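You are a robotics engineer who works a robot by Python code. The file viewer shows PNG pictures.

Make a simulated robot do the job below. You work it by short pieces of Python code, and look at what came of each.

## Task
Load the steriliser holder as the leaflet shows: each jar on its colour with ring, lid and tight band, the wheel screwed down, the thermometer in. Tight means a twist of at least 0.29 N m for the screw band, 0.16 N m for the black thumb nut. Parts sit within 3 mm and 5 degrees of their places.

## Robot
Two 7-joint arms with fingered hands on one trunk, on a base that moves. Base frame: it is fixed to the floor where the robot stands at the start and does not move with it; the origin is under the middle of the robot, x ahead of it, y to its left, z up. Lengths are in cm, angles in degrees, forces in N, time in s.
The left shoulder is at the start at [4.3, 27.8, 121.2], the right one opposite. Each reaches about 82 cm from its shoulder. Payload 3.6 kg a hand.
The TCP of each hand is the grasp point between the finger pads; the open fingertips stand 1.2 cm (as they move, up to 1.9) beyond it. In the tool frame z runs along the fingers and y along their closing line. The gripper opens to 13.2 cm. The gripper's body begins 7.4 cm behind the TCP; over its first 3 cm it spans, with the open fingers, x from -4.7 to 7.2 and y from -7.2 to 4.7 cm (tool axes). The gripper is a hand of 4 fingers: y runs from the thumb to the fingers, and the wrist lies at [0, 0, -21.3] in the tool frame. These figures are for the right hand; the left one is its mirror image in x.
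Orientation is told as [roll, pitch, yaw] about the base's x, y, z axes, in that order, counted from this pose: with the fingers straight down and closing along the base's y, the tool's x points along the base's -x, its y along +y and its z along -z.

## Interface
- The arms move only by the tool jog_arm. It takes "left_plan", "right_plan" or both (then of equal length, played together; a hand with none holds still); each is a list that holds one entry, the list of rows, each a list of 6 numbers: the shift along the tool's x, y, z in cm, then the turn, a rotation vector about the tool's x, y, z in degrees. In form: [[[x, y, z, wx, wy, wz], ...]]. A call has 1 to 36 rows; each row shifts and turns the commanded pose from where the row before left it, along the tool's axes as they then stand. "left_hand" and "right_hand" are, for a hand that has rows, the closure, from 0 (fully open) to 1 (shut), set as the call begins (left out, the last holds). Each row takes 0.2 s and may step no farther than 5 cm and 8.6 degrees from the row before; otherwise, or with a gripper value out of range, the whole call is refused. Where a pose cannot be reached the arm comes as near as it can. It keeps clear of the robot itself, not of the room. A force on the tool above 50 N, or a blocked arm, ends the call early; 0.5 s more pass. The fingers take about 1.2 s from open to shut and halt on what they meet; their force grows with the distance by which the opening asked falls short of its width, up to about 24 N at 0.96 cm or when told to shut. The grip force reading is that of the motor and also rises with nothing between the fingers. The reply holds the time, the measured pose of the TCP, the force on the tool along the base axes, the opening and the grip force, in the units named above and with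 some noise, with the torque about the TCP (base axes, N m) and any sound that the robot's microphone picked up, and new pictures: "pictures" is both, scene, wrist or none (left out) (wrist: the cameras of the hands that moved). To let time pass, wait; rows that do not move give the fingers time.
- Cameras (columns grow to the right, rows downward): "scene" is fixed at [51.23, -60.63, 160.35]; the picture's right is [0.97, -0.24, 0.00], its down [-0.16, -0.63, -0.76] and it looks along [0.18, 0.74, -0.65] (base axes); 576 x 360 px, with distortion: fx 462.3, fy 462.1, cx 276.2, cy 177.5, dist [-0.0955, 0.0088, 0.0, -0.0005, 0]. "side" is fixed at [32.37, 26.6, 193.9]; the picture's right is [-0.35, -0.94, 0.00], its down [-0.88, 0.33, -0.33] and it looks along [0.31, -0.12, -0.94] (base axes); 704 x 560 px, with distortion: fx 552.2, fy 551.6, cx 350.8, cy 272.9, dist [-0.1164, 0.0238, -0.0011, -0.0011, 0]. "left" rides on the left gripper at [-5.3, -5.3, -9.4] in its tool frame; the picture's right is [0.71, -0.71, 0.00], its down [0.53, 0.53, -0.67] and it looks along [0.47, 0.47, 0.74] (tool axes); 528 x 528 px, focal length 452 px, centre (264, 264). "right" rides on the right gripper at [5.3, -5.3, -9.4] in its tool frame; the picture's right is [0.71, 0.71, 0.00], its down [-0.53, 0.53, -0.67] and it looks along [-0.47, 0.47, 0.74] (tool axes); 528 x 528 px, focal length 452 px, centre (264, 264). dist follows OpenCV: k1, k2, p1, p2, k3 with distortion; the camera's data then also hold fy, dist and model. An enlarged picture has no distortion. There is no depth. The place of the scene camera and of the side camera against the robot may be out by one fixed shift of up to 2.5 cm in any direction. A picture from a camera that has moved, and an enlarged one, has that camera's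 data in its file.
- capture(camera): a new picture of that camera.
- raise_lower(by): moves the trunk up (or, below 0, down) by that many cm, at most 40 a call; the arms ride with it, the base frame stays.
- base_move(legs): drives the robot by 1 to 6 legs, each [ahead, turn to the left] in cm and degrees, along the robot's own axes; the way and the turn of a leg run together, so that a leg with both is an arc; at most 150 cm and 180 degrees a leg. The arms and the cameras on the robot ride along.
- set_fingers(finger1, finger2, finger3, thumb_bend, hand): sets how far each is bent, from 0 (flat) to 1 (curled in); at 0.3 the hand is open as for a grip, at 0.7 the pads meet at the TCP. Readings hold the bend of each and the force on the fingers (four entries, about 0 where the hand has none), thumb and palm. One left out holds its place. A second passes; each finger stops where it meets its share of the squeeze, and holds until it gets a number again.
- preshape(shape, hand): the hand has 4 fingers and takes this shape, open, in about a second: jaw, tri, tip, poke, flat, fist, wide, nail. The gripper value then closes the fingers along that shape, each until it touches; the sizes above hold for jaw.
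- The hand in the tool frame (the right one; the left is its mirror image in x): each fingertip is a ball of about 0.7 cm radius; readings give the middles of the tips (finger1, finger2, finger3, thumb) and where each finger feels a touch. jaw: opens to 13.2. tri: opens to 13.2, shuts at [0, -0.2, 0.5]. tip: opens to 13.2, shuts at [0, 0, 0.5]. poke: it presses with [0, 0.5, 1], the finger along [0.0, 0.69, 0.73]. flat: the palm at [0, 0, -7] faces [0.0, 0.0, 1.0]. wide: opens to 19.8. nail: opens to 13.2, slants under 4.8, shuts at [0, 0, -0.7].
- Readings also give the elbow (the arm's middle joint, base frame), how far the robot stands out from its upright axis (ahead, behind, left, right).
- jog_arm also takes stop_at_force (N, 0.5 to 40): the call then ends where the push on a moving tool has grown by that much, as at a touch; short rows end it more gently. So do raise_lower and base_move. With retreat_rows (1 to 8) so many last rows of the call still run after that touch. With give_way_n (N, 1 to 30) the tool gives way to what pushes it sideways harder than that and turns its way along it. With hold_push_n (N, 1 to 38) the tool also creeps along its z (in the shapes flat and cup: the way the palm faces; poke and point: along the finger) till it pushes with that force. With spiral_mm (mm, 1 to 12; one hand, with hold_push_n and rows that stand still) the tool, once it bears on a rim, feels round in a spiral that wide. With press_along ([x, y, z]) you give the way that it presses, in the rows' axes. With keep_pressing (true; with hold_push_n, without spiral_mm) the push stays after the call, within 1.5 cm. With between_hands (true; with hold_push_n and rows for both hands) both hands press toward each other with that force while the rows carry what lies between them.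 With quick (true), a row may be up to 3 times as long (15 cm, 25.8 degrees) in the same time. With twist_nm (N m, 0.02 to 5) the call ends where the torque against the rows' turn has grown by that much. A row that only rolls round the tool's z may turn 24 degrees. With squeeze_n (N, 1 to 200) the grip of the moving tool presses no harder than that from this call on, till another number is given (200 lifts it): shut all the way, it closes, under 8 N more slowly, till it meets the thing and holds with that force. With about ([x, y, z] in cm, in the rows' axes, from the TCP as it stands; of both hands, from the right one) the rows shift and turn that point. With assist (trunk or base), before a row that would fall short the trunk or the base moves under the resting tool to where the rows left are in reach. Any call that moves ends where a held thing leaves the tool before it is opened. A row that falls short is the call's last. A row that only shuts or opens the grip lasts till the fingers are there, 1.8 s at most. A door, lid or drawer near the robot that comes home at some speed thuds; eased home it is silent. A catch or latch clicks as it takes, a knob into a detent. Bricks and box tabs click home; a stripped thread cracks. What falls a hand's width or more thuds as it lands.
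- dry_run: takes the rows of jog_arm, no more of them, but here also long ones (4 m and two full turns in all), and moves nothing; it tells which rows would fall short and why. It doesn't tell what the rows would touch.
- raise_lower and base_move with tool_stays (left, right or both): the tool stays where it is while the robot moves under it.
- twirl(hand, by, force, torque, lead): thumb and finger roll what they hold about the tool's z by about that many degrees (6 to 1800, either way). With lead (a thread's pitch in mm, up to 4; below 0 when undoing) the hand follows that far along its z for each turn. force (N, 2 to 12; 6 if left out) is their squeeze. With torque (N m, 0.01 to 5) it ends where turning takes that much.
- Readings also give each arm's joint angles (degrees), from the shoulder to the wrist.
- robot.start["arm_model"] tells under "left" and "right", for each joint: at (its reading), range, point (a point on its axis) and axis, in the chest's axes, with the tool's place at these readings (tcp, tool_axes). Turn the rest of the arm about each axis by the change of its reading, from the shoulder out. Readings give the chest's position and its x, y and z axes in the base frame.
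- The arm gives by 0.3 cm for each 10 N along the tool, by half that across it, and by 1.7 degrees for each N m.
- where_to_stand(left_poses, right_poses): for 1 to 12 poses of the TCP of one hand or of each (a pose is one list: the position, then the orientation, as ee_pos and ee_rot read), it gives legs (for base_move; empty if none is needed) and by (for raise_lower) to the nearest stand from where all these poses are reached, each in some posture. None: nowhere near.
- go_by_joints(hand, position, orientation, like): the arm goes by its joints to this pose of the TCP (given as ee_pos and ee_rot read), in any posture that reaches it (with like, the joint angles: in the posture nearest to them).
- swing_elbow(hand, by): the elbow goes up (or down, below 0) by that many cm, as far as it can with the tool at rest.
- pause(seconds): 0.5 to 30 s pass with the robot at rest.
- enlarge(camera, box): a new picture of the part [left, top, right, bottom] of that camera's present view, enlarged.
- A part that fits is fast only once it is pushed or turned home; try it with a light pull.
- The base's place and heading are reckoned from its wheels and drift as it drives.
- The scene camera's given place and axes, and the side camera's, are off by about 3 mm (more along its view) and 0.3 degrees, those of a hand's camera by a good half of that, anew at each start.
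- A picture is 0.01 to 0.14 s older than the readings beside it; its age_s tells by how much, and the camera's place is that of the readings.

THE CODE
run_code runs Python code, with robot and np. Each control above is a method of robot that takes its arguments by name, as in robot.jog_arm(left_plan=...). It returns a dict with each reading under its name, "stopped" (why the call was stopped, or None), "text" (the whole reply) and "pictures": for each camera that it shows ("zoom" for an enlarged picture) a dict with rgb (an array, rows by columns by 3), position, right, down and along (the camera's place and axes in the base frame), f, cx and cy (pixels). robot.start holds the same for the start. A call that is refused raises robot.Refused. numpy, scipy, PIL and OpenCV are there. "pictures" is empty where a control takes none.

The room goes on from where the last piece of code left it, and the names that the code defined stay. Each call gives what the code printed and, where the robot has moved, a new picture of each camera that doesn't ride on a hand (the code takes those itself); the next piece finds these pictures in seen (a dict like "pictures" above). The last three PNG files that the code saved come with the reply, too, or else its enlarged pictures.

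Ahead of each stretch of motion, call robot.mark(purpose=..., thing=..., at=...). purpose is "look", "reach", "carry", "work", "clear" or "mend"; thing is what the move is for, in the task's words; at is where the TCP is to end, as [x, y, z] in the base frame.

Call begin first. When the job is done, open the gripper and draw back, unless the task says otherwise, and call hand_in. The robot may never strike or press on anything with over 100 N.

Request:
begin()

```text
The code runs in /workdir/runs/start0.
clock: 0.0
left_ee_pos: [41.19, 26.54, 110.14]
left_ee_rot: [0.0, 0.1, 0.0]
left_contact_force: [-0.9, 0.1, -0.3]
left_wrist_torque: [-0.01, -0.03, -0.03]
left_opening: 13.19
left_finger_force: 0.0
left_shape: jaw
left_bend: [0.3, 0.3, 0.3, 0.3]
left_finger forces: [0.1, 0.0, 0.0, 0.1, 0.1, 0.0]
left_fingertips: [[-7.27, 0.05, 0.45], [0.05, 7.3, 0.55], [7.28, 0.04, 0.44], [-0.02, -7.24, 0.53]]
left_joint angles: [72.8, 64.6, -46.2, 112.2, -81.6, 107.2, -26.1]
left_elbow: [26.7, 49.81, 122.76]
right_ee_pos: [41.2, -8.06, 106.85]
right_ee_rot: [0.0, 0.1, 0.1]
right_contact_force: [-0.3, 0.5, -0.3]
right_wrist_torque: [-0.03, -0.04, 0.0]
right_opening: 13.2
right_finger_force: 0.1
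right_shape: jaw
right_bend: [0.3, 0.3, 0.3, 0.3]
right_finger forces: [0.0, 0.0, 0.0, 0.0, 0.0, 0.0]
right_fingertips: [[7.23, -0.02, 0.57], [0.02, 7.26, 0.49], [-7.16, 0.01, 0.49], [0.0, -7.33, 0.45]]
right_joint angles: [82.8, 35.1, -56.9, 102.3, 91.0, -104.4, -7.0]
right_elbow: [34.54, -35.41, 121.1]
trunk travel left (down, up): [-47.5, 20.1]
robot x, y, heading: [-0.04, -0.05, 0.1]
stands out: [49.3, 25.0, 56.9, 41.5]
chest position: [0.47, 0.01, 119.85]
chest axes: [[0.9999, 0.0, -0.0157], [0.0, 1.0, 0.0], [0.0157, 0.0, 0.9999]]
at 0 s; pictures: scene, side
```

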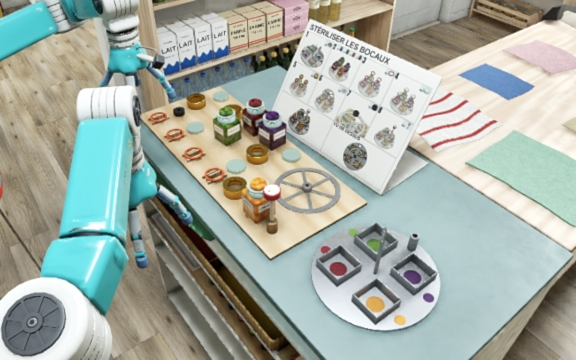

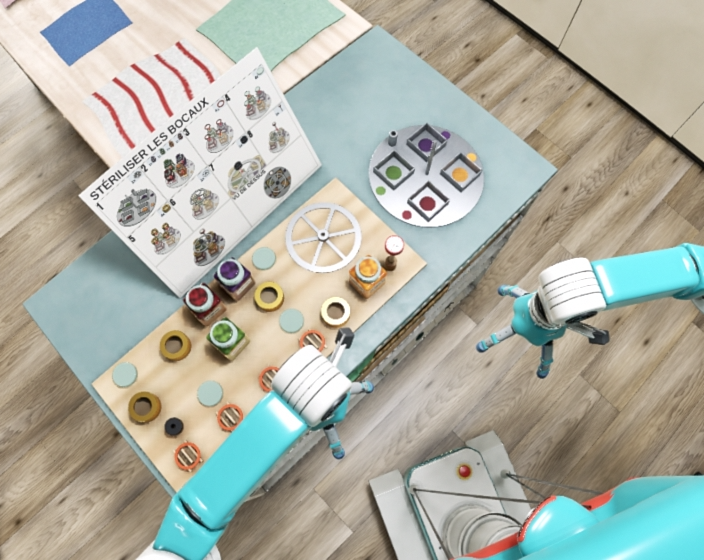

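```python
from PIL import Image
import numpy as np
print(robot.start.keys())
print(robot.start['arm_model'])
def save(p,name,scale=1):
    im=Image.fromarray(np.asarray(p['rgb']).astype('uint8'))
    if scale!=1: im=im.resize((int(im.width*scale),int(im.height*scale)),Image.LANCZOS)
    im.save(name); return im.size
r=robot.enlarge(camera='scene',box=[265,10,450,200])
print(r.keys(), {k:(v if k!='rgb' else v.shape) for k,v in r['pictures']['zoom'].items()})
save(r['pictures']['zoom'],'a.png')
r=robot.enlarge(camera='side',box=[70,40,330,300])
save(r['pictures']['zoom'],'b.png')
```

```text
dict_keys(['stopped', 'text', 'clock', 'left_ee_pos', 'left_ee_rot', 'left_contact_force', 'left_wrist_torque', 'left_opening', 'left_finger_force', 'left_shape', 'left_bend', 'left_finger forces', 'left_fingertips', 'left_joint angles', 'left_elbow', 'right_ee_pos', 'right_ee_rot', 'right_contact_force', 'right_wrist_torque', 'right_opening', 'right_finger_force', 'right_shape', 'right_bend', 'right_finger forces', 'right_fingertips', 'right_joint angles', 'right_elbow', 'trunk travel left (down, up)', 'robot x, y, heading', 'stands out', 'chest position', 'chest axes', 'pictures', 'arm_model'])
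{'left': {'at': [72.81, 64.64, -46.16, 112.21, -81.58, 107.25, -26.06], 'range': [[-66.0, 170.0], [-23.0, 147.0], [-147.0, 147.0], [2.0, 144.0], [-164.0, 164.0], [-115.0, 115.0], [-172.0, 172.0]], 'point': [[1.88, 21.45, 0.15], [3.8, 27.84, 1.5], [9.85, 34.98, 1.76], [26.03, 49.85, 3.35], [32.39, 43.32, 6.59], [40.52, 26.52, 12.52], [40.6, 26.52, 7.02]], 'axis': [[0.0003, -0.9553, -0.2955], [0.2947, -0.2823, 0.9129], [-0.6459, -0.7629, -0.0274], [0.2752, -0.1992, -0.9405], [-0.415, 0.8579, -0.3031], [0.8982, 0.4395, 0.014], [-0.0156, 0.0, 0.9999]], 'slides': [False, False, False, False, False, False, False], 'tcp': [40.85, 26.52, -8.76], 'tool_axes': [[-0.9999, -0.0001, -0.0156], [-0.0001, 1.0, 0.0], [0.0156, 0.0, -0.9999]]}, 'right': {'at': [82.85, 35.06, -56.89, 102.35, 91.0, -104.43, -7.01], 'range': [[-66.0, 170.0], [-23.0, 147.0], [-147.0, 147.0], [2.0, 144.0], [-164.0, 164.0], [-115.0, 115.0], [-172.0, 172.0]], 'point': [[1.88, -21.46, 0.15], [3.88, -27.74, 1.83], [12.72, -30.82, 1.63], [34.28, -35.32, 1.89], [38.22, -26.83, 4.3], [40.44, -8.0, 9.21], [40.53, -8.0, 3.71]], 'axis': [[-0.0003, -0.9553, 0.2955], [-0.1237, -0.2932, -0.948], [0.9444, -0.3282, -0.0217], [-0.0629, -0.2449, 0.9675], [0.1135, 0.9614, 0.2508], [0.9925, -0.1213, 0.0159], [0.0159, -0.0002, -0.9999]], 'slides': [False, False, False, False, False, False, False], 'tcp': [40.78, -8.01, -12.08], 'tool_axes': [[-0.9999, -0.0007, -0.0159], [-0.0007, 1.0, -0.0002], [0.0159, -0.0002, -0.9999]]}}
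dict_keys(['stopped', 'text', '1.84 times; it has an f, cx and cy of its own', 'pictures']) {'position': array([ 51.23, -60.63, 160.35]), 'right': array([ 0.9703, -0.2421,  0.    ]), 'down': array([-0.1579, -0.6329, -0.758 ]), 'along': array([ 0.1835,  0.7354, -0.6523]), 'f': 849.4, 'cx': 134.1, 'cy': 316.4, 'age_s': 0.108, 'rgb': (358, 576, 3)}
at 0 s; pictures: a.png, b.png
```

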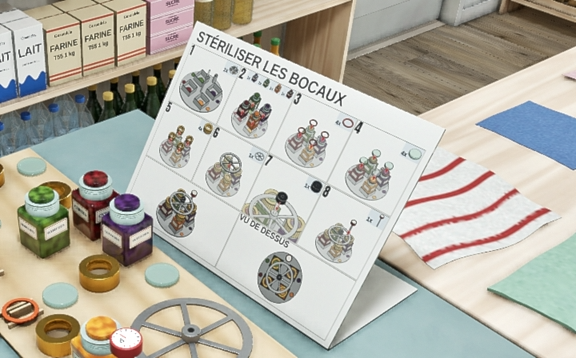

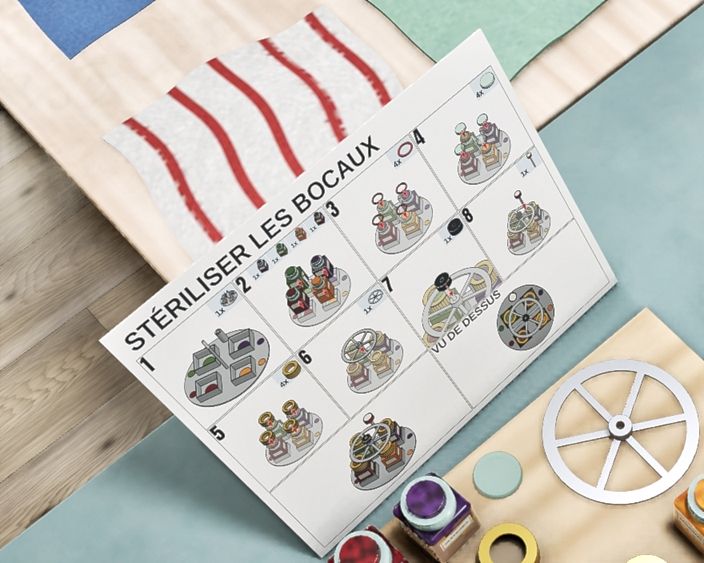

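```python
def zoom(cam,box,name=None):
    r=robot.enlarge(camera=cam,box=[int(b) for b in box]); p=r['pictures']['zoom']
    if name: save(p,name)
    return p
zoom('side',[95,140,212,240],'a.png')
zoom('side',[185,60,302,160],'b.png')
zoom('side',[195,120,312,220],'c.png')
```

```text
at 0 s; pictures: a.png, b.png, c.png
```

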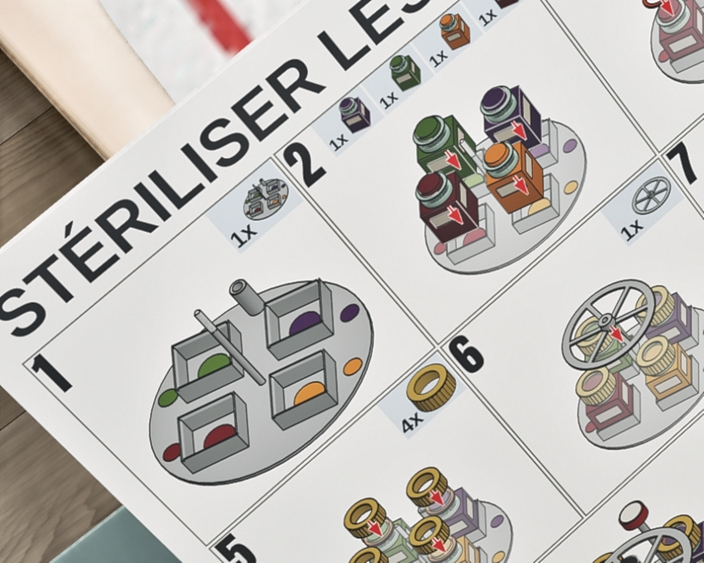

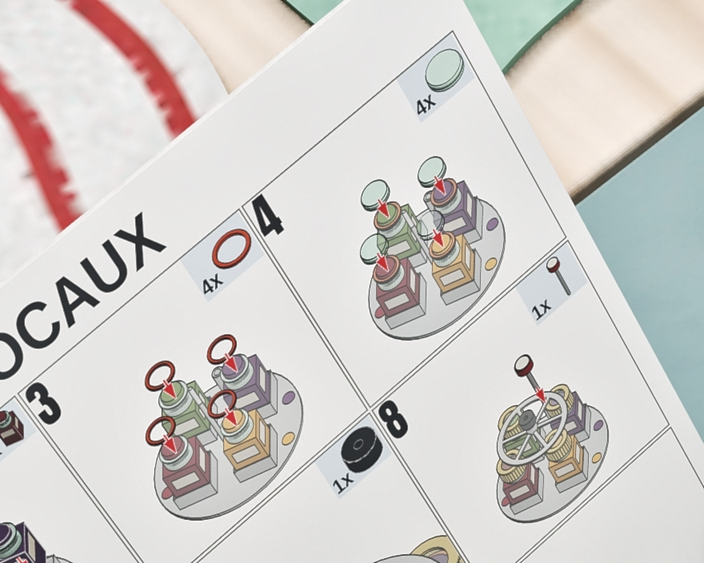

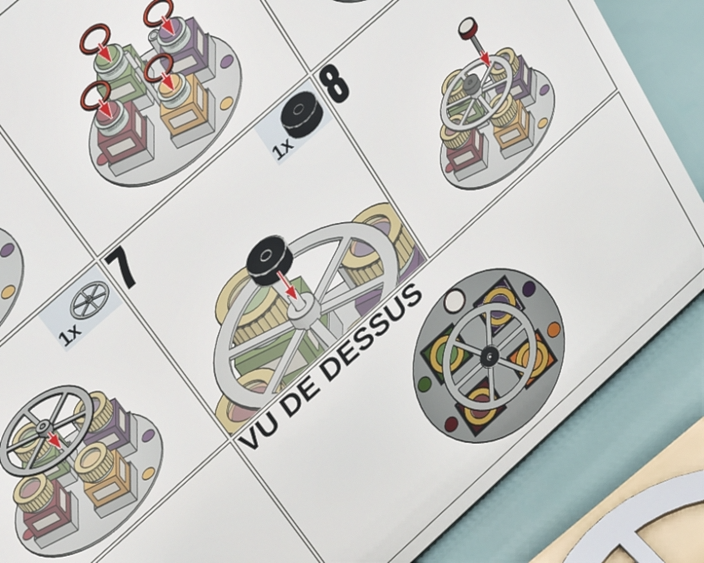

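```python
zoom('side',[130,180,247,280],'a.png')
zoom('scene',[285,35,381,95],'b.png')
zoom('scene',[325,100,421,180],'c.png')
```

```text
at 0 s; pictures: a.png, b.png, c.png
```

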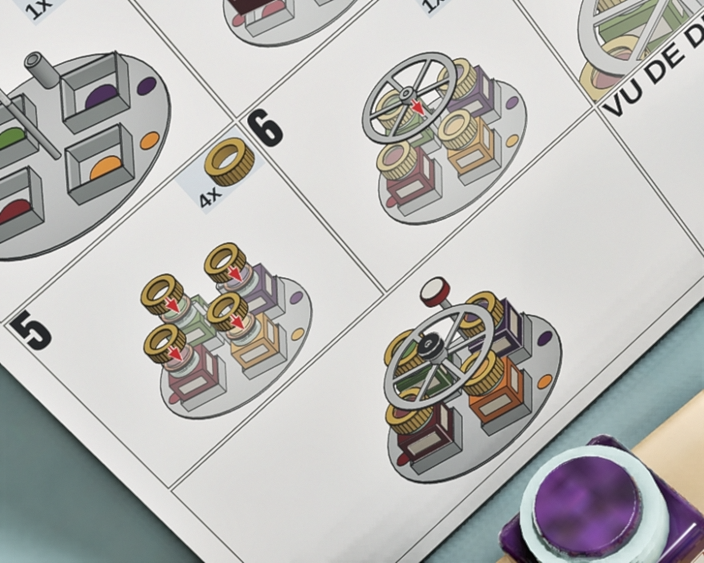

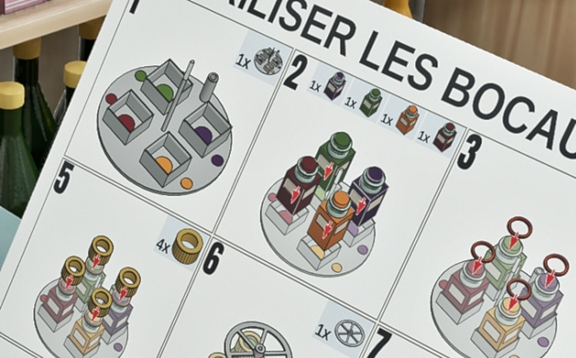

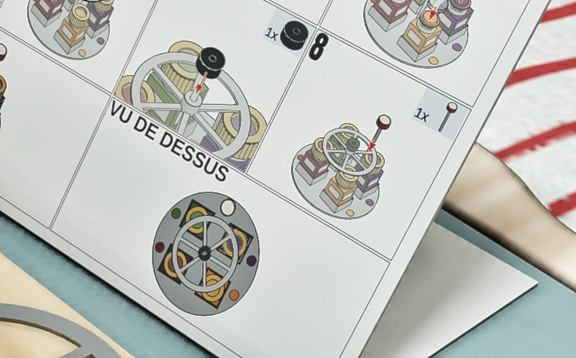

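```python
zoom('side',[365,115,495,235],'a.png')
zoom('scene',[305,215,450,335],'b.png')
zoom('side',[275,195,425,335],'c.png')
```

```text
at 0 s; pictures: a.png, b.png, c.png
```

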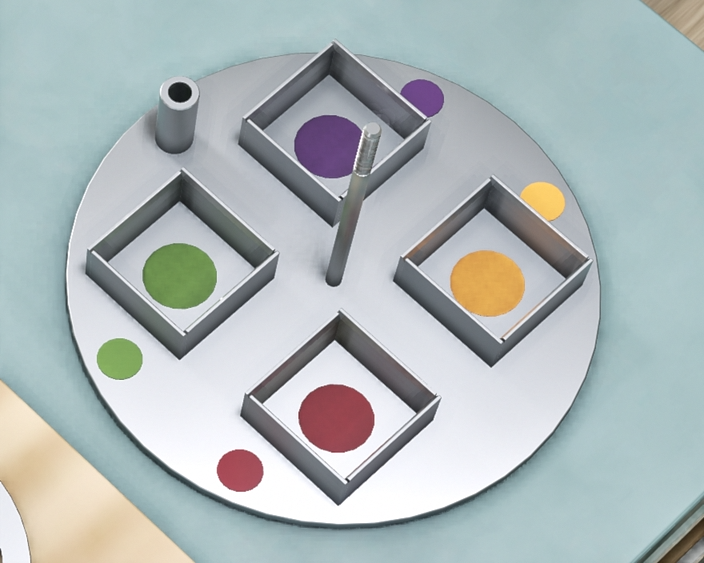

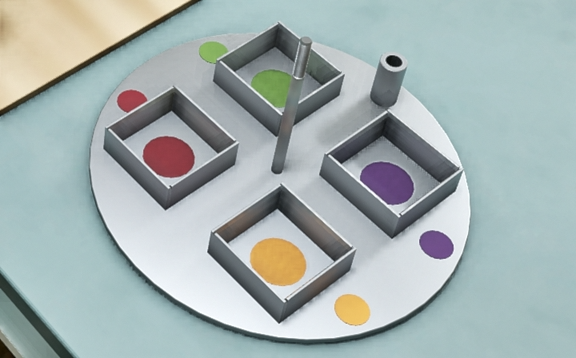

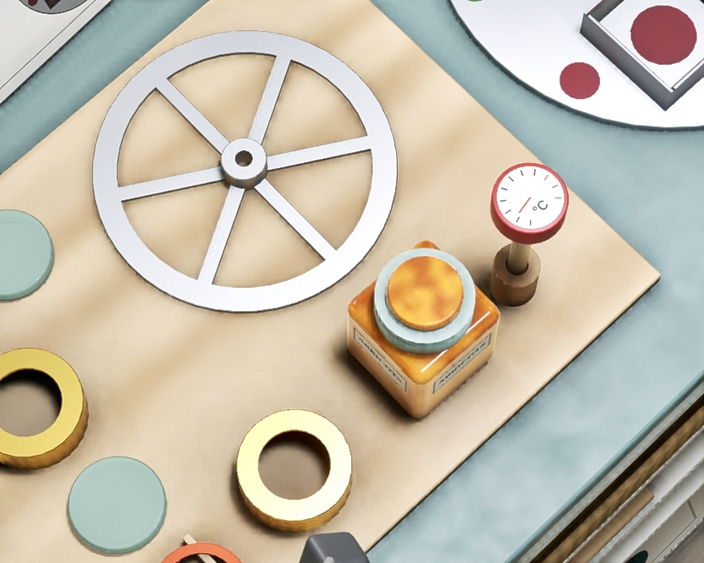

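```python
zoom('side',[170,240,310,365],'a.png')
zoom('side',[100,320,290,480],'b.png')
zoom('scene',[135,85,305,190],'c.png')
```

```text
at 0 s; pictures: a.png, b.png, c.png
```

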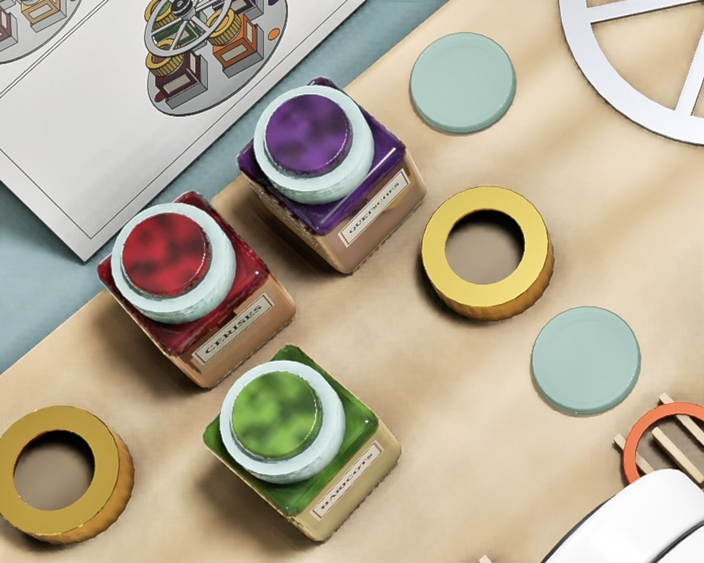

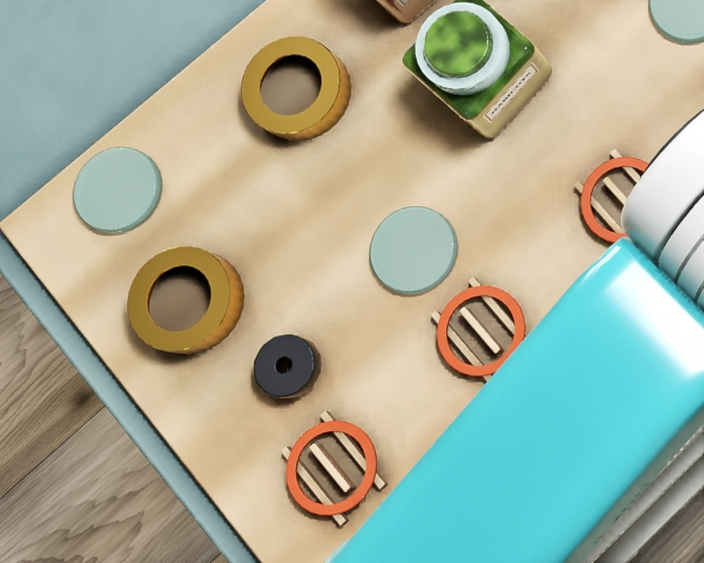

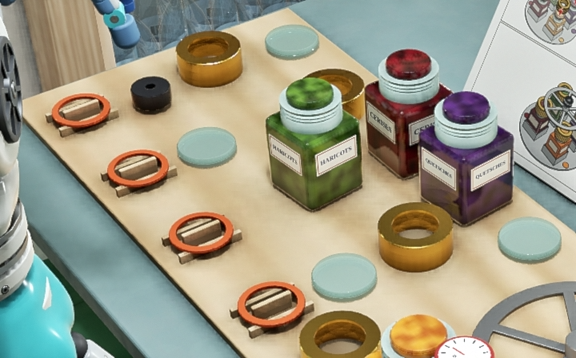

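```python
zoom('scene',[175,140,271,200],'a.png')
zoom('scene',[215,170,330,240],'b.png')
zoom('scene',[142,88,238,148],'c.png')
```

```text
at 0 s; pictures: a.png, b.png, c.png
```

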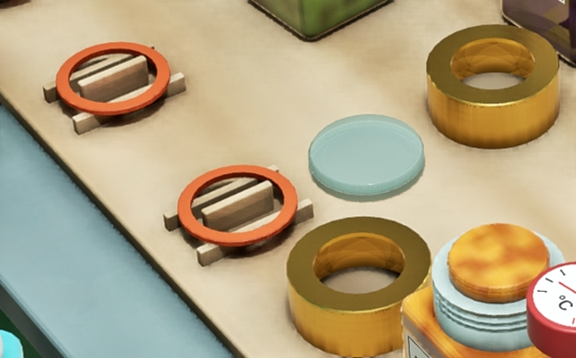

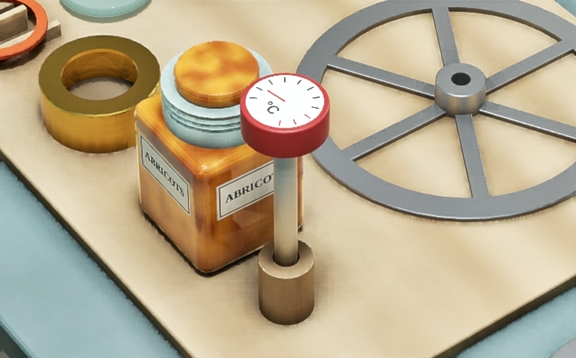

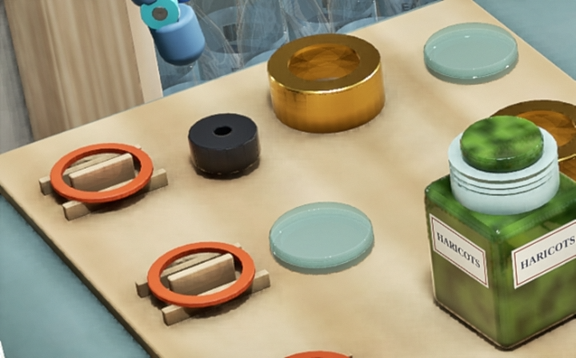

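```python
import cv2
from scipy.spatial.transform import Rotation as Rot
from scipy.optimize import least_squares
np.set_printoptions(precision=2,suppress=True,linewidth=150)
A=np.array
def ray(p,uv):
    u,v=uv
    if 'dist' in p and p['dist'] is not None:
        K=A([[p['f'],0,p['cx']],[0,p.get('fy',p['f']),p['cy']],[0,0,1.]])
        x,y=cv2.undistortPoints(A([[[u,v]]],float),K,A(p['dist'],float))[0,0]
    else:
        x=(u-p['cx'])/p['f']; y=(v-p['cy'])/p['f']
    d=x*A(p['right'])+y*A(p['down'])+A(p['along'])
    return A(p['position'],float),d/np.linalg.norm(d)
def proj(p,P):
    P=np.atleast_2d(A(P,float))-A(p['position'])
    c=np.stack([P@A(p['right']),P@A(p['down']),P@A(p['along'])],1)
    x=c[:,0]/c[:,2]; y=c[:,1]/c[:,2]
    if 'dist' in p and p['dist'] is not None:
        k1,k2,p1,p2,k3=p['dist']; r2=x*x+y*y; s=1+k1*r2+k2*r2**2+k3*r2**3
        x,y=x*s+2*p1*x*y+p2*(r2+2*x*x), y*s+p1*(r2+2*y*y)+2*p2*x*y
    return np.stack([p['cx']+p['f']*x,p['cy']+p.get('fy',p['f'])*y],1)
def tri(*obs):
    M=np.zeros((3,3));b=np.zeros(3);R=[]
    for p,uv in obs:
        o,d=ray(p,uv);Q=np.eye(3)-np.outer(d,d);M+=Q;b+=Q@o;R.append((o,Q))
    X=np.linalg.solve(M,b)
    return X,max(np.linalg.norm(Q@(X-o)) for o,Q in R)
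def onz(p,uv,z):
    o,d=ray(p,uv);return o+d*(z-o[2])/d[2]
Z={}
Z['hs']=zoom('side',[365,115,495,235]);Z['hc']=zoom('scene',[305,215,450,335])
Z['ws']=zoom('side',[275,195,425,335]);Z['wc']=zoom('scene',[215,170,330,240])
Z['js']=zoom('side',[170,240,310,365]);Z['jc']=zoom('scene',[135,85,305,190])
Z['ls']=zoom('side',[100,320,290,480]);Z['lc']=zoom('scene',[142,88,238,148]);Z['rc']=zoom('scene',[175,140,271,200])
for n,a,b in [('g',(120,358),(213,52)),('r',(240,470),(132,101)),('o',(543,201),(352,309)),('p',(421,97),(436,244)),('rodtop',(372,129),(305,41)),('rodbase',(334,282),(277,170)),('tube',(180,92),(394,61)),
  ('G',(179,275),(273,88)),('R',(336,418),(168,156)),('O',(487,283),(277,261)),('P',(328,146),(387,182))]:
    print(n,*tri((Z['hs'],a),(Z['hc'],b)))
for n,a,b in [('hub',(243,158),(460,78)),('thermo',(529,198),(285,101)),('orange top',(424,286),(217,68)),('band',(294,464),(100,74))]:
    print(n,*tri((Z['ws'],a),(Z['wc'],b)))
for n,a,b in [('purple',(307,131),(467,103)),('red',(164,251),(409,61)),('green',(275,412),(310,90)),('band',(486,246),(415,223)),('lid',(463,81),(529,237)),('lid',(586,358),(344,273))]:
    print(n,*tri((Z['js'],a),(Z['jc'],b)))
for n,a,b in [('nut',(283,365),(223,131)),('band',(179,299),(324,63)),('lid',(117,189),(470,49)),('lid',(413,249),(321,231)),('ring',(331,467),(102,171)),('ring',(480,330),(201,273))]:
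    print(n,*tri((Z['ls'],a),(Z['lc'],b)))
print({k:v for k,v in robot.start['pictures']['side'].items() if k!='rgb'})
```

```text
g [83.35  0.44 86.83] 0.254110111504968
r [75.97 -2.61 86.86] 0.2922181938102503
o [ 83.85 -21.81  87.01] 0.1992613521028395
p [ 91.29 -18.71  86.91] 0.1468581322289932
rodtop [ 83.62 -10.7   99.64] 0.17983023277324056
rodbase [ 83.6  -10.69  86.75] 0.30807896353934855
tube [93.64 -6.56 90.63] 0.21862972763812819
G [86.37 -3.85 86.84] 0.15636358782013693
R [76.82 -7.85 86.88] 0.26427107252242565
O [ 80.76 -17.44  86.93] 0.2068989873293415
P [ 90.5  -13.39  86.77] 0.2043110856029115
hub [77.42 15.89 88.52] 0.339156292067102
thermo [66.44  5.2  98.88] 0.3672865467964896
orange top [64.94 10.91 96.11] 0.2851613045961618
band [60.9  19.2  89.45] 0.43379699862321586
purple [73.93 35.74 95.98] 0.4669952874039396
red [70.96 42.88 95.86] 0.46852190745226635
green [62.68 40.47 95.96] 0.4916695115297277
band [68.57 30.44 89.52] 0.47234191123720404
lid [77.16 29.03 87.66] 0.41441625450870806
lid [62.6  27.95 87.84] 0.4808725522033819
nut [50.8  55.57 88.84] 0.5877499211988412
band [56.23 59.96 89.27] 0.6135657194970395
lid [63.88 62.38 87.58] 0.5798356939103491
lid [54.53 47.35 87.81] 0.5770756074446991
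ring [44.8  54.7  88.05] 0.6072077538586147
ring [48.82 45.03 88.01] 0.5385013458676252
{'position': array([ 32.37,  26.6 , 193.9 ]), 'right': array([-0.35, -0.94,  0.  ]), 'down': array([-0.88,  0.33, -0.33]), 'along': array([ 0.31, -0.12, -0.94]), 'f': 552.2, 'cx': 350.8, 'cy': 272.9, 'fy': 551.6, 'dist': array([-0.12,  0.02, -0.  , -0.  ,  0.  ]), 'model': 'radial', 'age_s': 0.107}
at 0 s; pictures: 025_zoom.png, 026_zoom.png, 027_zoom.png
```

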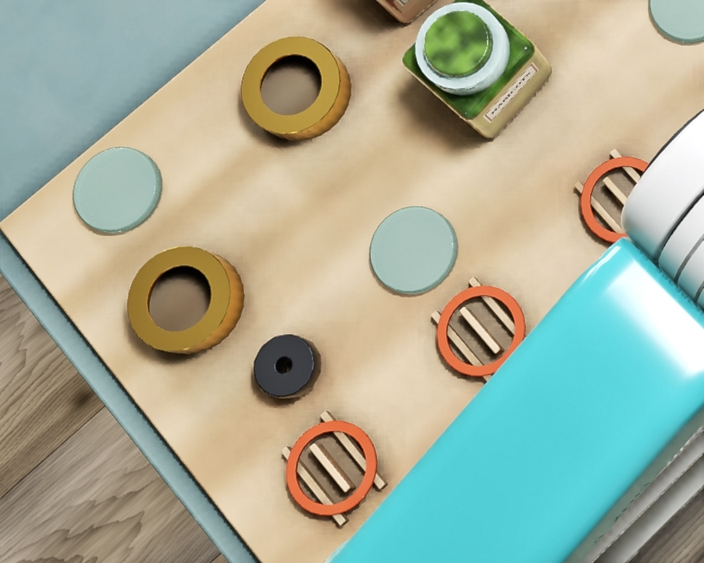

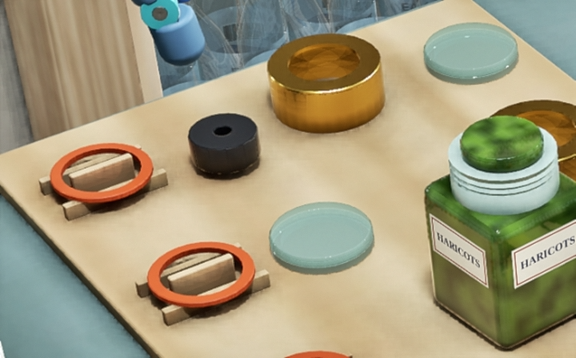

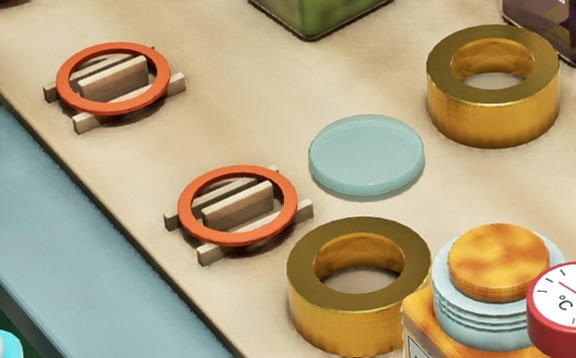

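```python
def cap(c,name=None):
    r=robot.capture(camera=c);p=r['pictures'][c]
    if name: save(p,name)
    return p
L0=cap('left','a.png');R0=cap('right','b.png')
print({k:v for k,v in L0.items() if k!='rgb'})
print({k:v for k,v in R0.items() if k!='rgb'})
Z['rhs']=zoom('side',[465,265,615,385],'c.png')
```

```text
{'position': array([ 46.64,  21.19, 119.56]), 'right': array([-0.71, -0.71,  0.  ]), 'down': array([-0.53,  0.53,  0.67]), 'along': array([-0.47,  0.47, -0.74]), 'f': 452.2, 'cx': 264.0, 'cy': 264.0, 'age_s': 0.106}
{'position': array([ 35.69, -13.16, 116.3 ]), 'right': array([-0.71,  0.71,  0.  ]), 'down': array([0.53, 0.53, 0.67]), 'along': array([ 0.47,  0.47, -0.74]), 'f': 452.2, 'cx': 264.0, 'cy': 264.0, 'age_s': 0.108}
at 0 s; pictures: a.png, b.png, c.png
```

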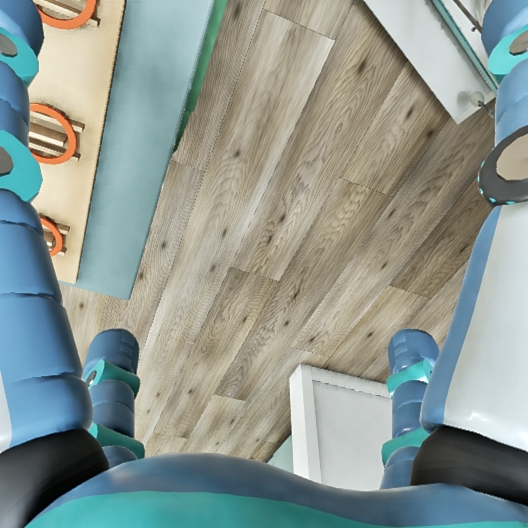

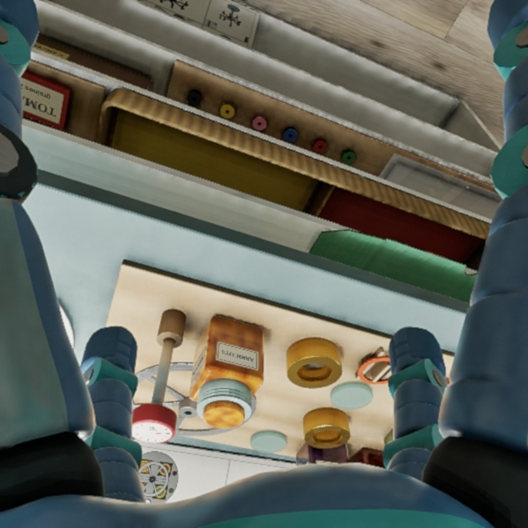

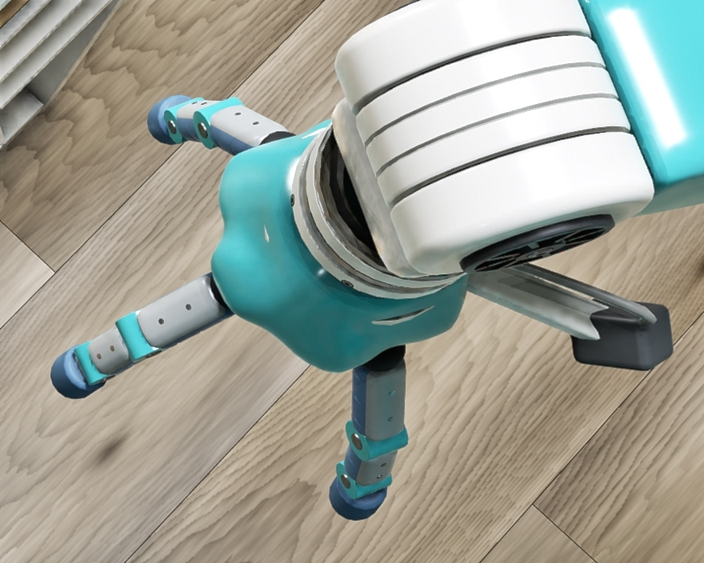

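```python
S0=cap('side');C0=cap('scene')
save(S0,'a.png',2)
Z['lhs']=zoom('side',[290,340,407,470],'b.png')
Z['rhc']=zoom('scene',[100,160,220,280],'c.png')
for n,uv,z in [('tab FR',(557,170),86.3),('tab BR',(376,26),86.3),('tab BL',(24,304),86.3),('edge',(400,322),86.3),('board FR',(426,264),86.9),('board BR',(338,178),86.9),('board BL',(93,385),86.9)]:
    print(n,onz(S0,uv,z))
for uv in [(370,481),(494,431),(405,475),(465,445)]:
    print([onz(S0,uv,z) for z in (5,15,25)])
```

```text
tab FR [ 74.3  -39.14  86.3 ]
tab BR [127.18 -16.11  86.3 ]
tab BL [85.57 80.05 86.3 ]
edge [54.47  7.68 86.3 ]
board FR [63.86 -1.97 86.9 ]
board BR [89.2   8.09 86.9 ]
board BL [63.57 69.1  86.9 ]
[array([25.07, 22.66,  5.  ]), array([25.45, 22.87, 15.  ]), array([25.84, 23.08, 25.  ])]
[array([ 24.87, -21.9 ,   5.  ]), array([ 25.27, -19.33,  15.  ]), array([ 25.66, -16.76,  25.  ])]
[array([22.71, 11.31,  5.  ]), array([23.23, 12.12, 15.  ]), array([23.74, 12.93, 25.  ])]
[array([ 24.31, -10.92,   5.  ]), array([24.74, -8.93, 15.  ]), array([25.16, -6.94, 25.  ])]
at 0 s; pictures: a.png, b.png, c.png
```

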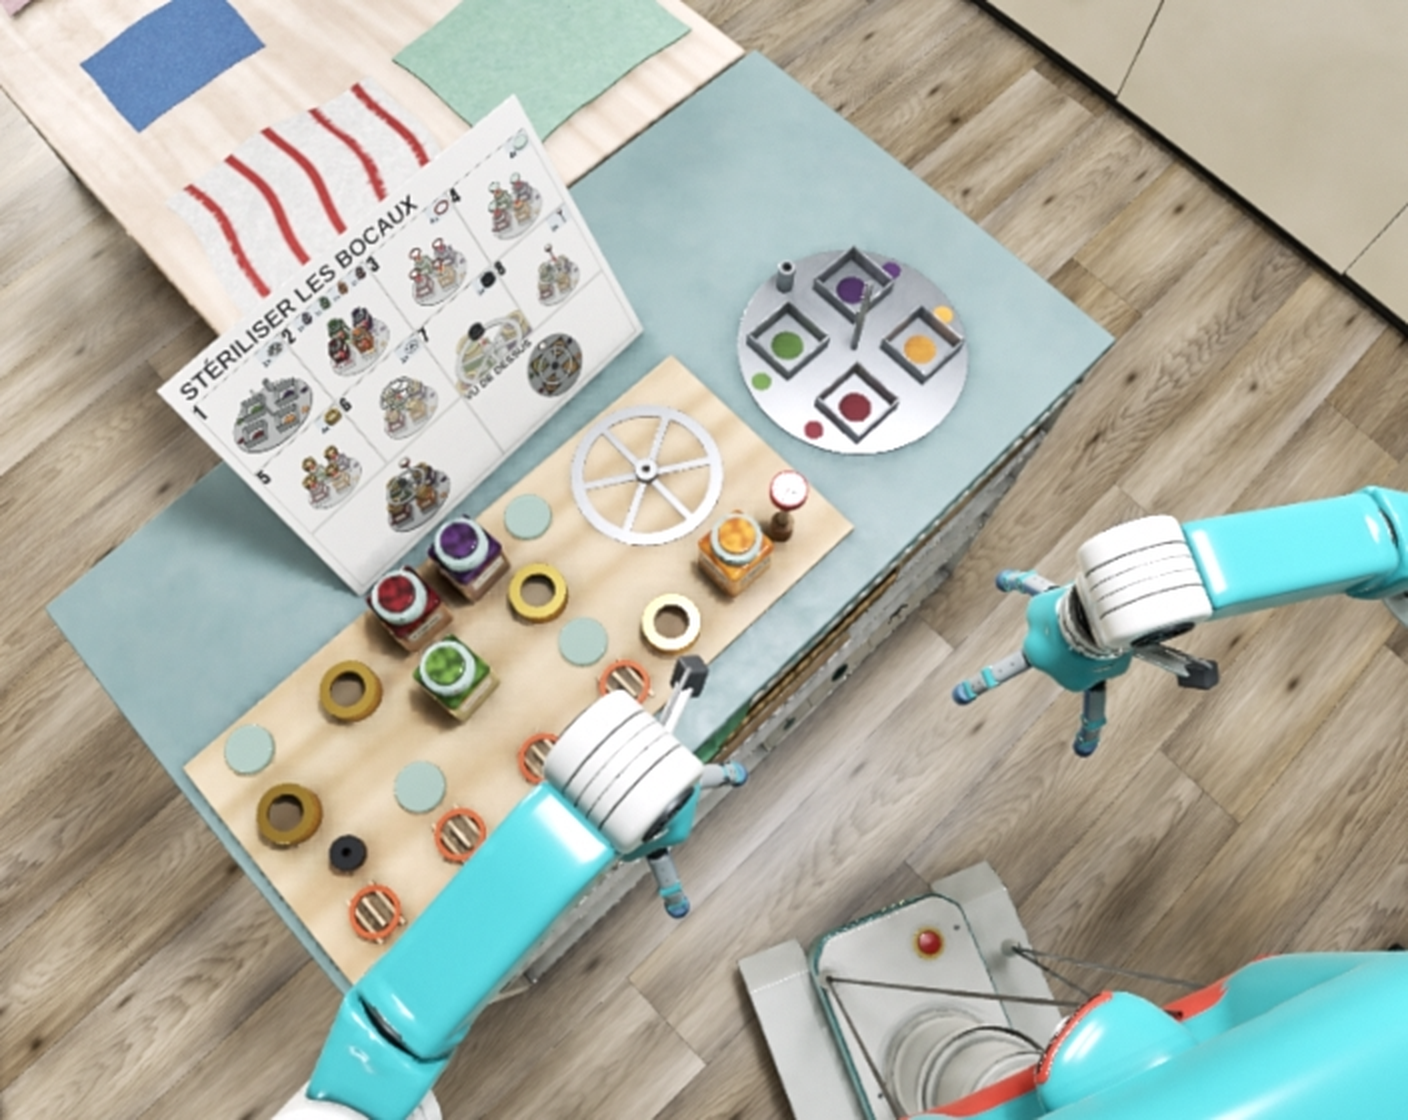

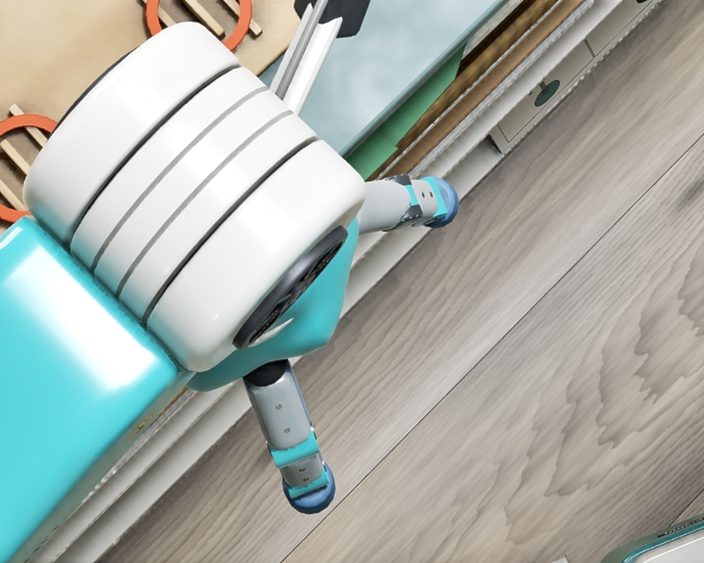

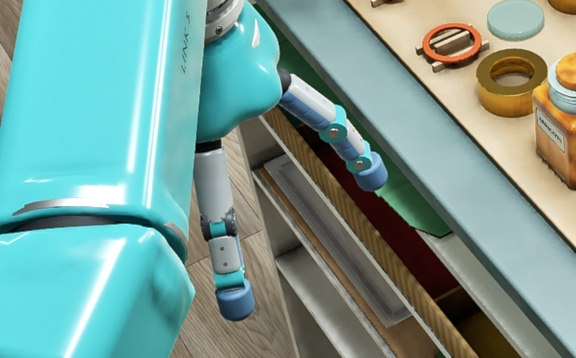

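```python
Z['r0a']=zoom('right',[120,290,300,470],'a.png')
Z['r0b']=zoom('right',[240,300,420,480],'b.png')
Z['l0a']=zoom('left',[0,0,280,280],'c.png')
```

```text
at 0 s; pictures: a.png, b.png, c.png
```

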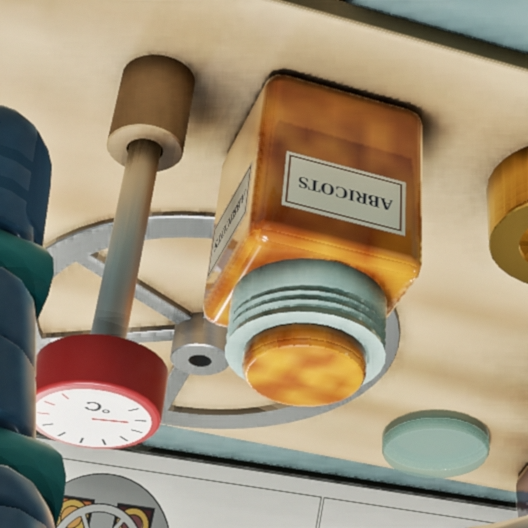

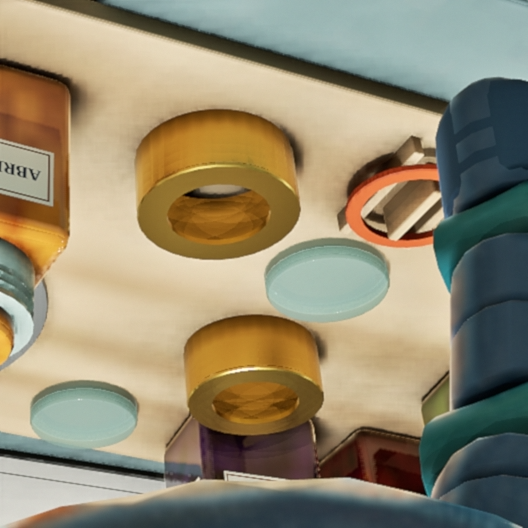

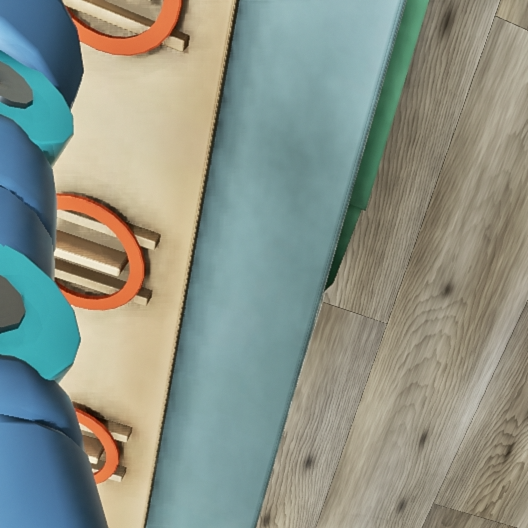

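```python
R_ref=np.diag([-1.,1,-1])
def Rm(rpy): return Rot.from_euler('xyz',rpy,degrees=True).as_matrix()@R_ref
def rpy_of(R): return Rot.from_matrix(R@R_ref.T).as_euler('xyz',degrees=True)
def tips(r,h):
    return A(r[h+'_ee_pos'])+A(r[h+'_fingertips'])@Rm(r[h+'_ee_rot']).T
def corr(p,dp,dr,hand=False):
    q=dict(p);Rc=np.stack([p['right'],p['down'],p['along']],1)
    if hand:
        q['position']=A(p['position'])+Rc@dp; R2=Rc@Rot.from_rotvec(np.radians(dr)).as_matrix()
    else:
        q['position']=A(p['position'])+dp; R2=Rot.from_rotvec(np.radians(dr)).as_matrix()@Rc
    q['right'],q['down'],q['along']=R2.T
    return q
OBS=[]
def ob(n,*a):
    for k,uv in zip(a[::2],a[1::2]): OBS.append((n,k,uv))
CAM={'hs':'side','ws':'side','js':'side','ls':'side','rhs':'side','lhs':'side','hc':'scene','wc':'scene','jc':'scene','lc':'scene','rc':'scene','rhc':'scene','r0a':'right','r0b':'right','l0a':'left'}
for n,a,b in [('g',(120,358),(213,52)),('r',(240,470),(132,101)),('o',(543,201),(352,309)),('p',(421,97),(436,244)),('rodtop',(372,129),(305,41)),('tube',(180,92),(394,61)),('R',(336,418),(168,156)),('O',(487,283),(277,261))]: ob(n,'hs',a,'hc',b)
ob('hub','ws',(243,158),'wc',(460,78),'r0a',(200,360))
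ob('thermo','ws',(529,198),'wc',(285,101),'r0a',(95,417))
ob('jo','ws',(424,286),'wc',(217,68),'r0a',(304,373))
ob('band1','ws',(294,464),'wc',(100,74),'r0b',(219,213),'rc',(358,264))
ob('band2','js',(486,246),'rc',(492,63),'r0b',(256,402))
ob('lid1','js',(586,358),'rc',(366,151),'r0b',(327,284))
ob('lid2','js',(463,81),'jc',(529,237),'r0b',(84,418))
for n,a,b in [('jp',(307,131),(467,103)),('jr',(164,251),(409,61)),('jg',(275,412),(310,90))]: ob(n,'js',a,'jc',b)
for n,a,b in [('nut',(283,365),(223,131)),('band4',(179,299),(324,63)),('lid4',(117,189),(470,49)),('lid3',(413,249),(321,231)),('ring4',(331,467),(102,171)),('ring3',(480,330),(201,273))]: ob(n,'ls',a,'lc',b)
ob('ring3','l0a',(84,252))
tr=tips(robot.start,'right');tl=tips(robot.start,'left')
KN={'r1':tr[0],'r2':tr[1],'r3':tr[2],'rt':tr[3],'l3':tl[2],'lt':tl[3]}
ob('r3','rhs',(170,119),'rhc',(372,175));ob('r2','rhs',(75,373));ob('r1','rhs',(357,494));ob('rt','rhc',(234,301));ob('lt','lhs',(435,203));ob('l3','lhs',(309,489))
def BA(OBS,KN,verbose=True,ksig=0.15):
    names=sorted({o[0] for o in OBS}); cams=['side','scene','right','left']
    X0=[]
    for n in names:
        X0.append(KN[n] if n in KN else tri(*[(Z[k],uv) for m,k,uv in OBS if m==n])[0])
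    def cc(x,k):
        i=cams.index(CAM[k]);c=x[3+6*i:9+6*i]
        return corr(Z[k],c[:3]+(x[:3] if i<2 else 0),c[3:],i>=2)
    def res(x):
        P=x[27:].reshape(-1,3);out=[];C={k:cc(x,k) for k in {o[1] for o in OBS}}
        for n,k,uv in OBS: out+=list((proj(C[k],P[names.index(n)])[0]-uv)/1.5)
        out+=list(x[:3]/2.)
        for i in range(4):
            c=x[3+6*i:9+6*i];s=(0.3,0.3) if i<2 else (0.17,0.17)
            out+=list(c[:3]/s[0])+list(c[3:]/s[1])
        for n in names:
            if n in KN: out+=list((P[names.index(n)]-KN[n])/ksig)
        return A(out)
    s=least_squares(res,np.r_[np.zeros(27),np.ravel(X0)])
    x=s.x;P=dict(zip(names,x[27:].reshape(-1,3)))
    if verbose:
        print('shift',x[:3]);print(x[3:27].reshape(4,6))
        r=res(x)[:2*len(OBS)].reshape(-1,2)*1.5;print('rms',r.std(),[(o[0],o[1],e) for o,e in zip(OBS,r) if abs(e).max()>2.5])
    return x[:27],P
XC,P=BA(OBS,KN)
for n in P: print(n,P[n], (P[n]-KN[n]) if n in KN else '')
```

```text
shift [-0.59 -1.26 -0.23]
[[ 0.13  0.06 -0.16  0.03  0.09  0.03]
 [-0.14 -0.08  0.16 -0.09  0.04  0.53]
 [-0.16 -0.11  0.08 -0.   -0.    0.04]
 [-0.14 -0.04 -0.08  0.04 -0.11 -0.01]]
rms 0.4681216279005131 [('jo', 'ws', array([0.08, 2.62]))]
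O [ 79.85 -18.47  86.61] 
R [75.85 -8.9  86.59] 
band1 [59.77 18.04 89.22] 
band2 [67.38 29.26 89.31] 
band4 [54.92 58.63 89.15] 
g [82.31 -0.6  86.63] 
hub [76.3  14.76 88.36] 
jg [61.46 39.23 95.84] 
jo [63.86  9.83 95.83] 
jp [72.66 34.54 95.9 ] 
jr [69.69 41.63 95.81] 
l3 [ 33.8   26.59 109.71] [-0.11  0.01 -0.  ]
lid1 [61.45 26.78 87.52] 
lid2 [75.97 27.86 87.49] 
lid3 [53.29 46.08 87.63] 
lid4 [62.52 61.02 87.53] 
lt [ 41.26  19.08 109.63] [ 0.05 -0.22  0.02]
nut [49.52 54.27 88.66] 
o [ 82.96 -22.83  86.69] 
p [ 90.36 -19.7   86.66] 
r [74.97 -3.67 86.6 ] 
r1 [ 33.72  -8.1  106.29] [-0.25 -0.01 -0.  ]
r2 [ 41.16  -0.63 106.31] [-0.01  0.17 -0.05]
r3 [ 48.57  -7.99 106.38] [0.21 0.05 0.03]
ring3 [47.59 43.76 87.78] 
ring4 [43.55 53.41 87.8 ] 
rodtop [ 82.66 -11.7   99.41] 
rt [ 41.12 -15.31 106.49] [-0.09  0.08  0.09]
thermo [65.42  4.1  98.72] 
tube [92.59 -7.54 90.46]
at 0 s; pictures: none, as the robot has not moved
```

```python
CAMS=['side','scene','right','left']
def fix(p,cam):
    i=CAMS.index(cam);c=XC[3+6*i:9+6*i]
    q=corr(p,c[:3]+(XC[:3] if i<2 else 0),c[3:],i>=2);q['raw']=p;q['cam']=cam
    return q
FULL={'side':S0,'scene':C0}
def zat(cam,X,w=None,name=None):
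    """6x enlargement round a 3D point"""
    if cam in FULL: f=fix(FULL[cam],cam)
    else: f=fix(cap(cam),cam)
    u,v=proj(f,X)[0];H,W=f['rgb'].shape[:2]
    w=w or W/6.;h=w*H/W
    l=np.clip(u-w/2,0,W-w);t=np.clip(v-h/2,0,H-h)
    p=zoom(cam,[round(l),round(t),round(l)+round(w),round(t)+round(h)])
    q=fix(p,cam)
    if name: save(q,name)
    return q
def circ(c,r,n=72,R=np.eye(3)):
    a=np.linspace(0,2*np.pi,n,endpoint=False)
    return A(c)+r*np.stack([np.cos(a),np.sin(a),0*a],1)@R.T
def draw(p,curves,name,crop=None,s=2,pts=()):
    im=np.asarray(p['rgb']).astype('uint8')
    im=cv2.resize(im,None,fx=s,fy=s,interpolation=cv2.INTER_CUBIC)
    cols=[(255,0,255),(0,255,0),(0,120,255),(255,255,0),(255,0,0),(0,255,255)]
    for i,c in enumerate(curves):
        uv=(proj(p,c)+0.5)*s-0.5
        for u in uv:
            if np.all(np.abs(u)<1e4): cv2.circle(im,(int(round(u[0]*16)),int(round(u[1]*16))),16,cols[i%6],-1,cv2.LINE_AA,4)
    for X in pts:
        u=(proj(p,X)[0]+0.5)*s-0.5;cv2.drawMarker(im,(int(round(u[0])),int(round(u[1]))),(255,0,255),cv2.MARKER_CROSS,14,1)
    if crop is not None:
        if len(crop)==2:
            u=proj(p,crop[0])[0]*s;w=crop[1]*s
            crop=[max(0,u[0]-w),max(0,u[1]-w),u[0]+w,u[1]+w];im=im[int(crop[1]):int(crop[3]),int(crop[0]):int(crop[2])]
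        else: im=im[int(crop[1]*s):int(crop[3]*s),int(crop[0]*s):int(crop[2]*s)]
    if name: Image.fromarray(im).save(name)
    return im
def hcat(ims,name):
    H=max(i.shape[0] for i in ims)
    Image.fromarray(np.hstack([np.pad(i,((0,H-i.shape[0]),(0,0),(0,0))) for i in ims])).save(name)
jo=P['jo']
a=zat('side',jo-[0,0,3]);b=zat('scene',jo-[0,0,3]);c=fix(Z['r0a'],'right')
cs=[circ(jo,1.7),circ(jo-[0,0,0.8],2.3)]
hcat([draw(a,cs,None,(jo-[0,0,3],150),3),draw(b,cs,None,(jo-[0,0,3],150),3)],'a.png')
draw(c,cs,'b.png',[180,40,460,430],3)
g=P['ring3'];a=zat('side',g);b=zat('scene',g)
cs=[circ(g,1.85),circ(g,2.3)]
hcat([draw(a,cs,None,(g,110),4),draw(b,cs,None,(g,110),4)],'c.png')
```

```text
at 0 s; pictures: a.png, b.png, c.png
```

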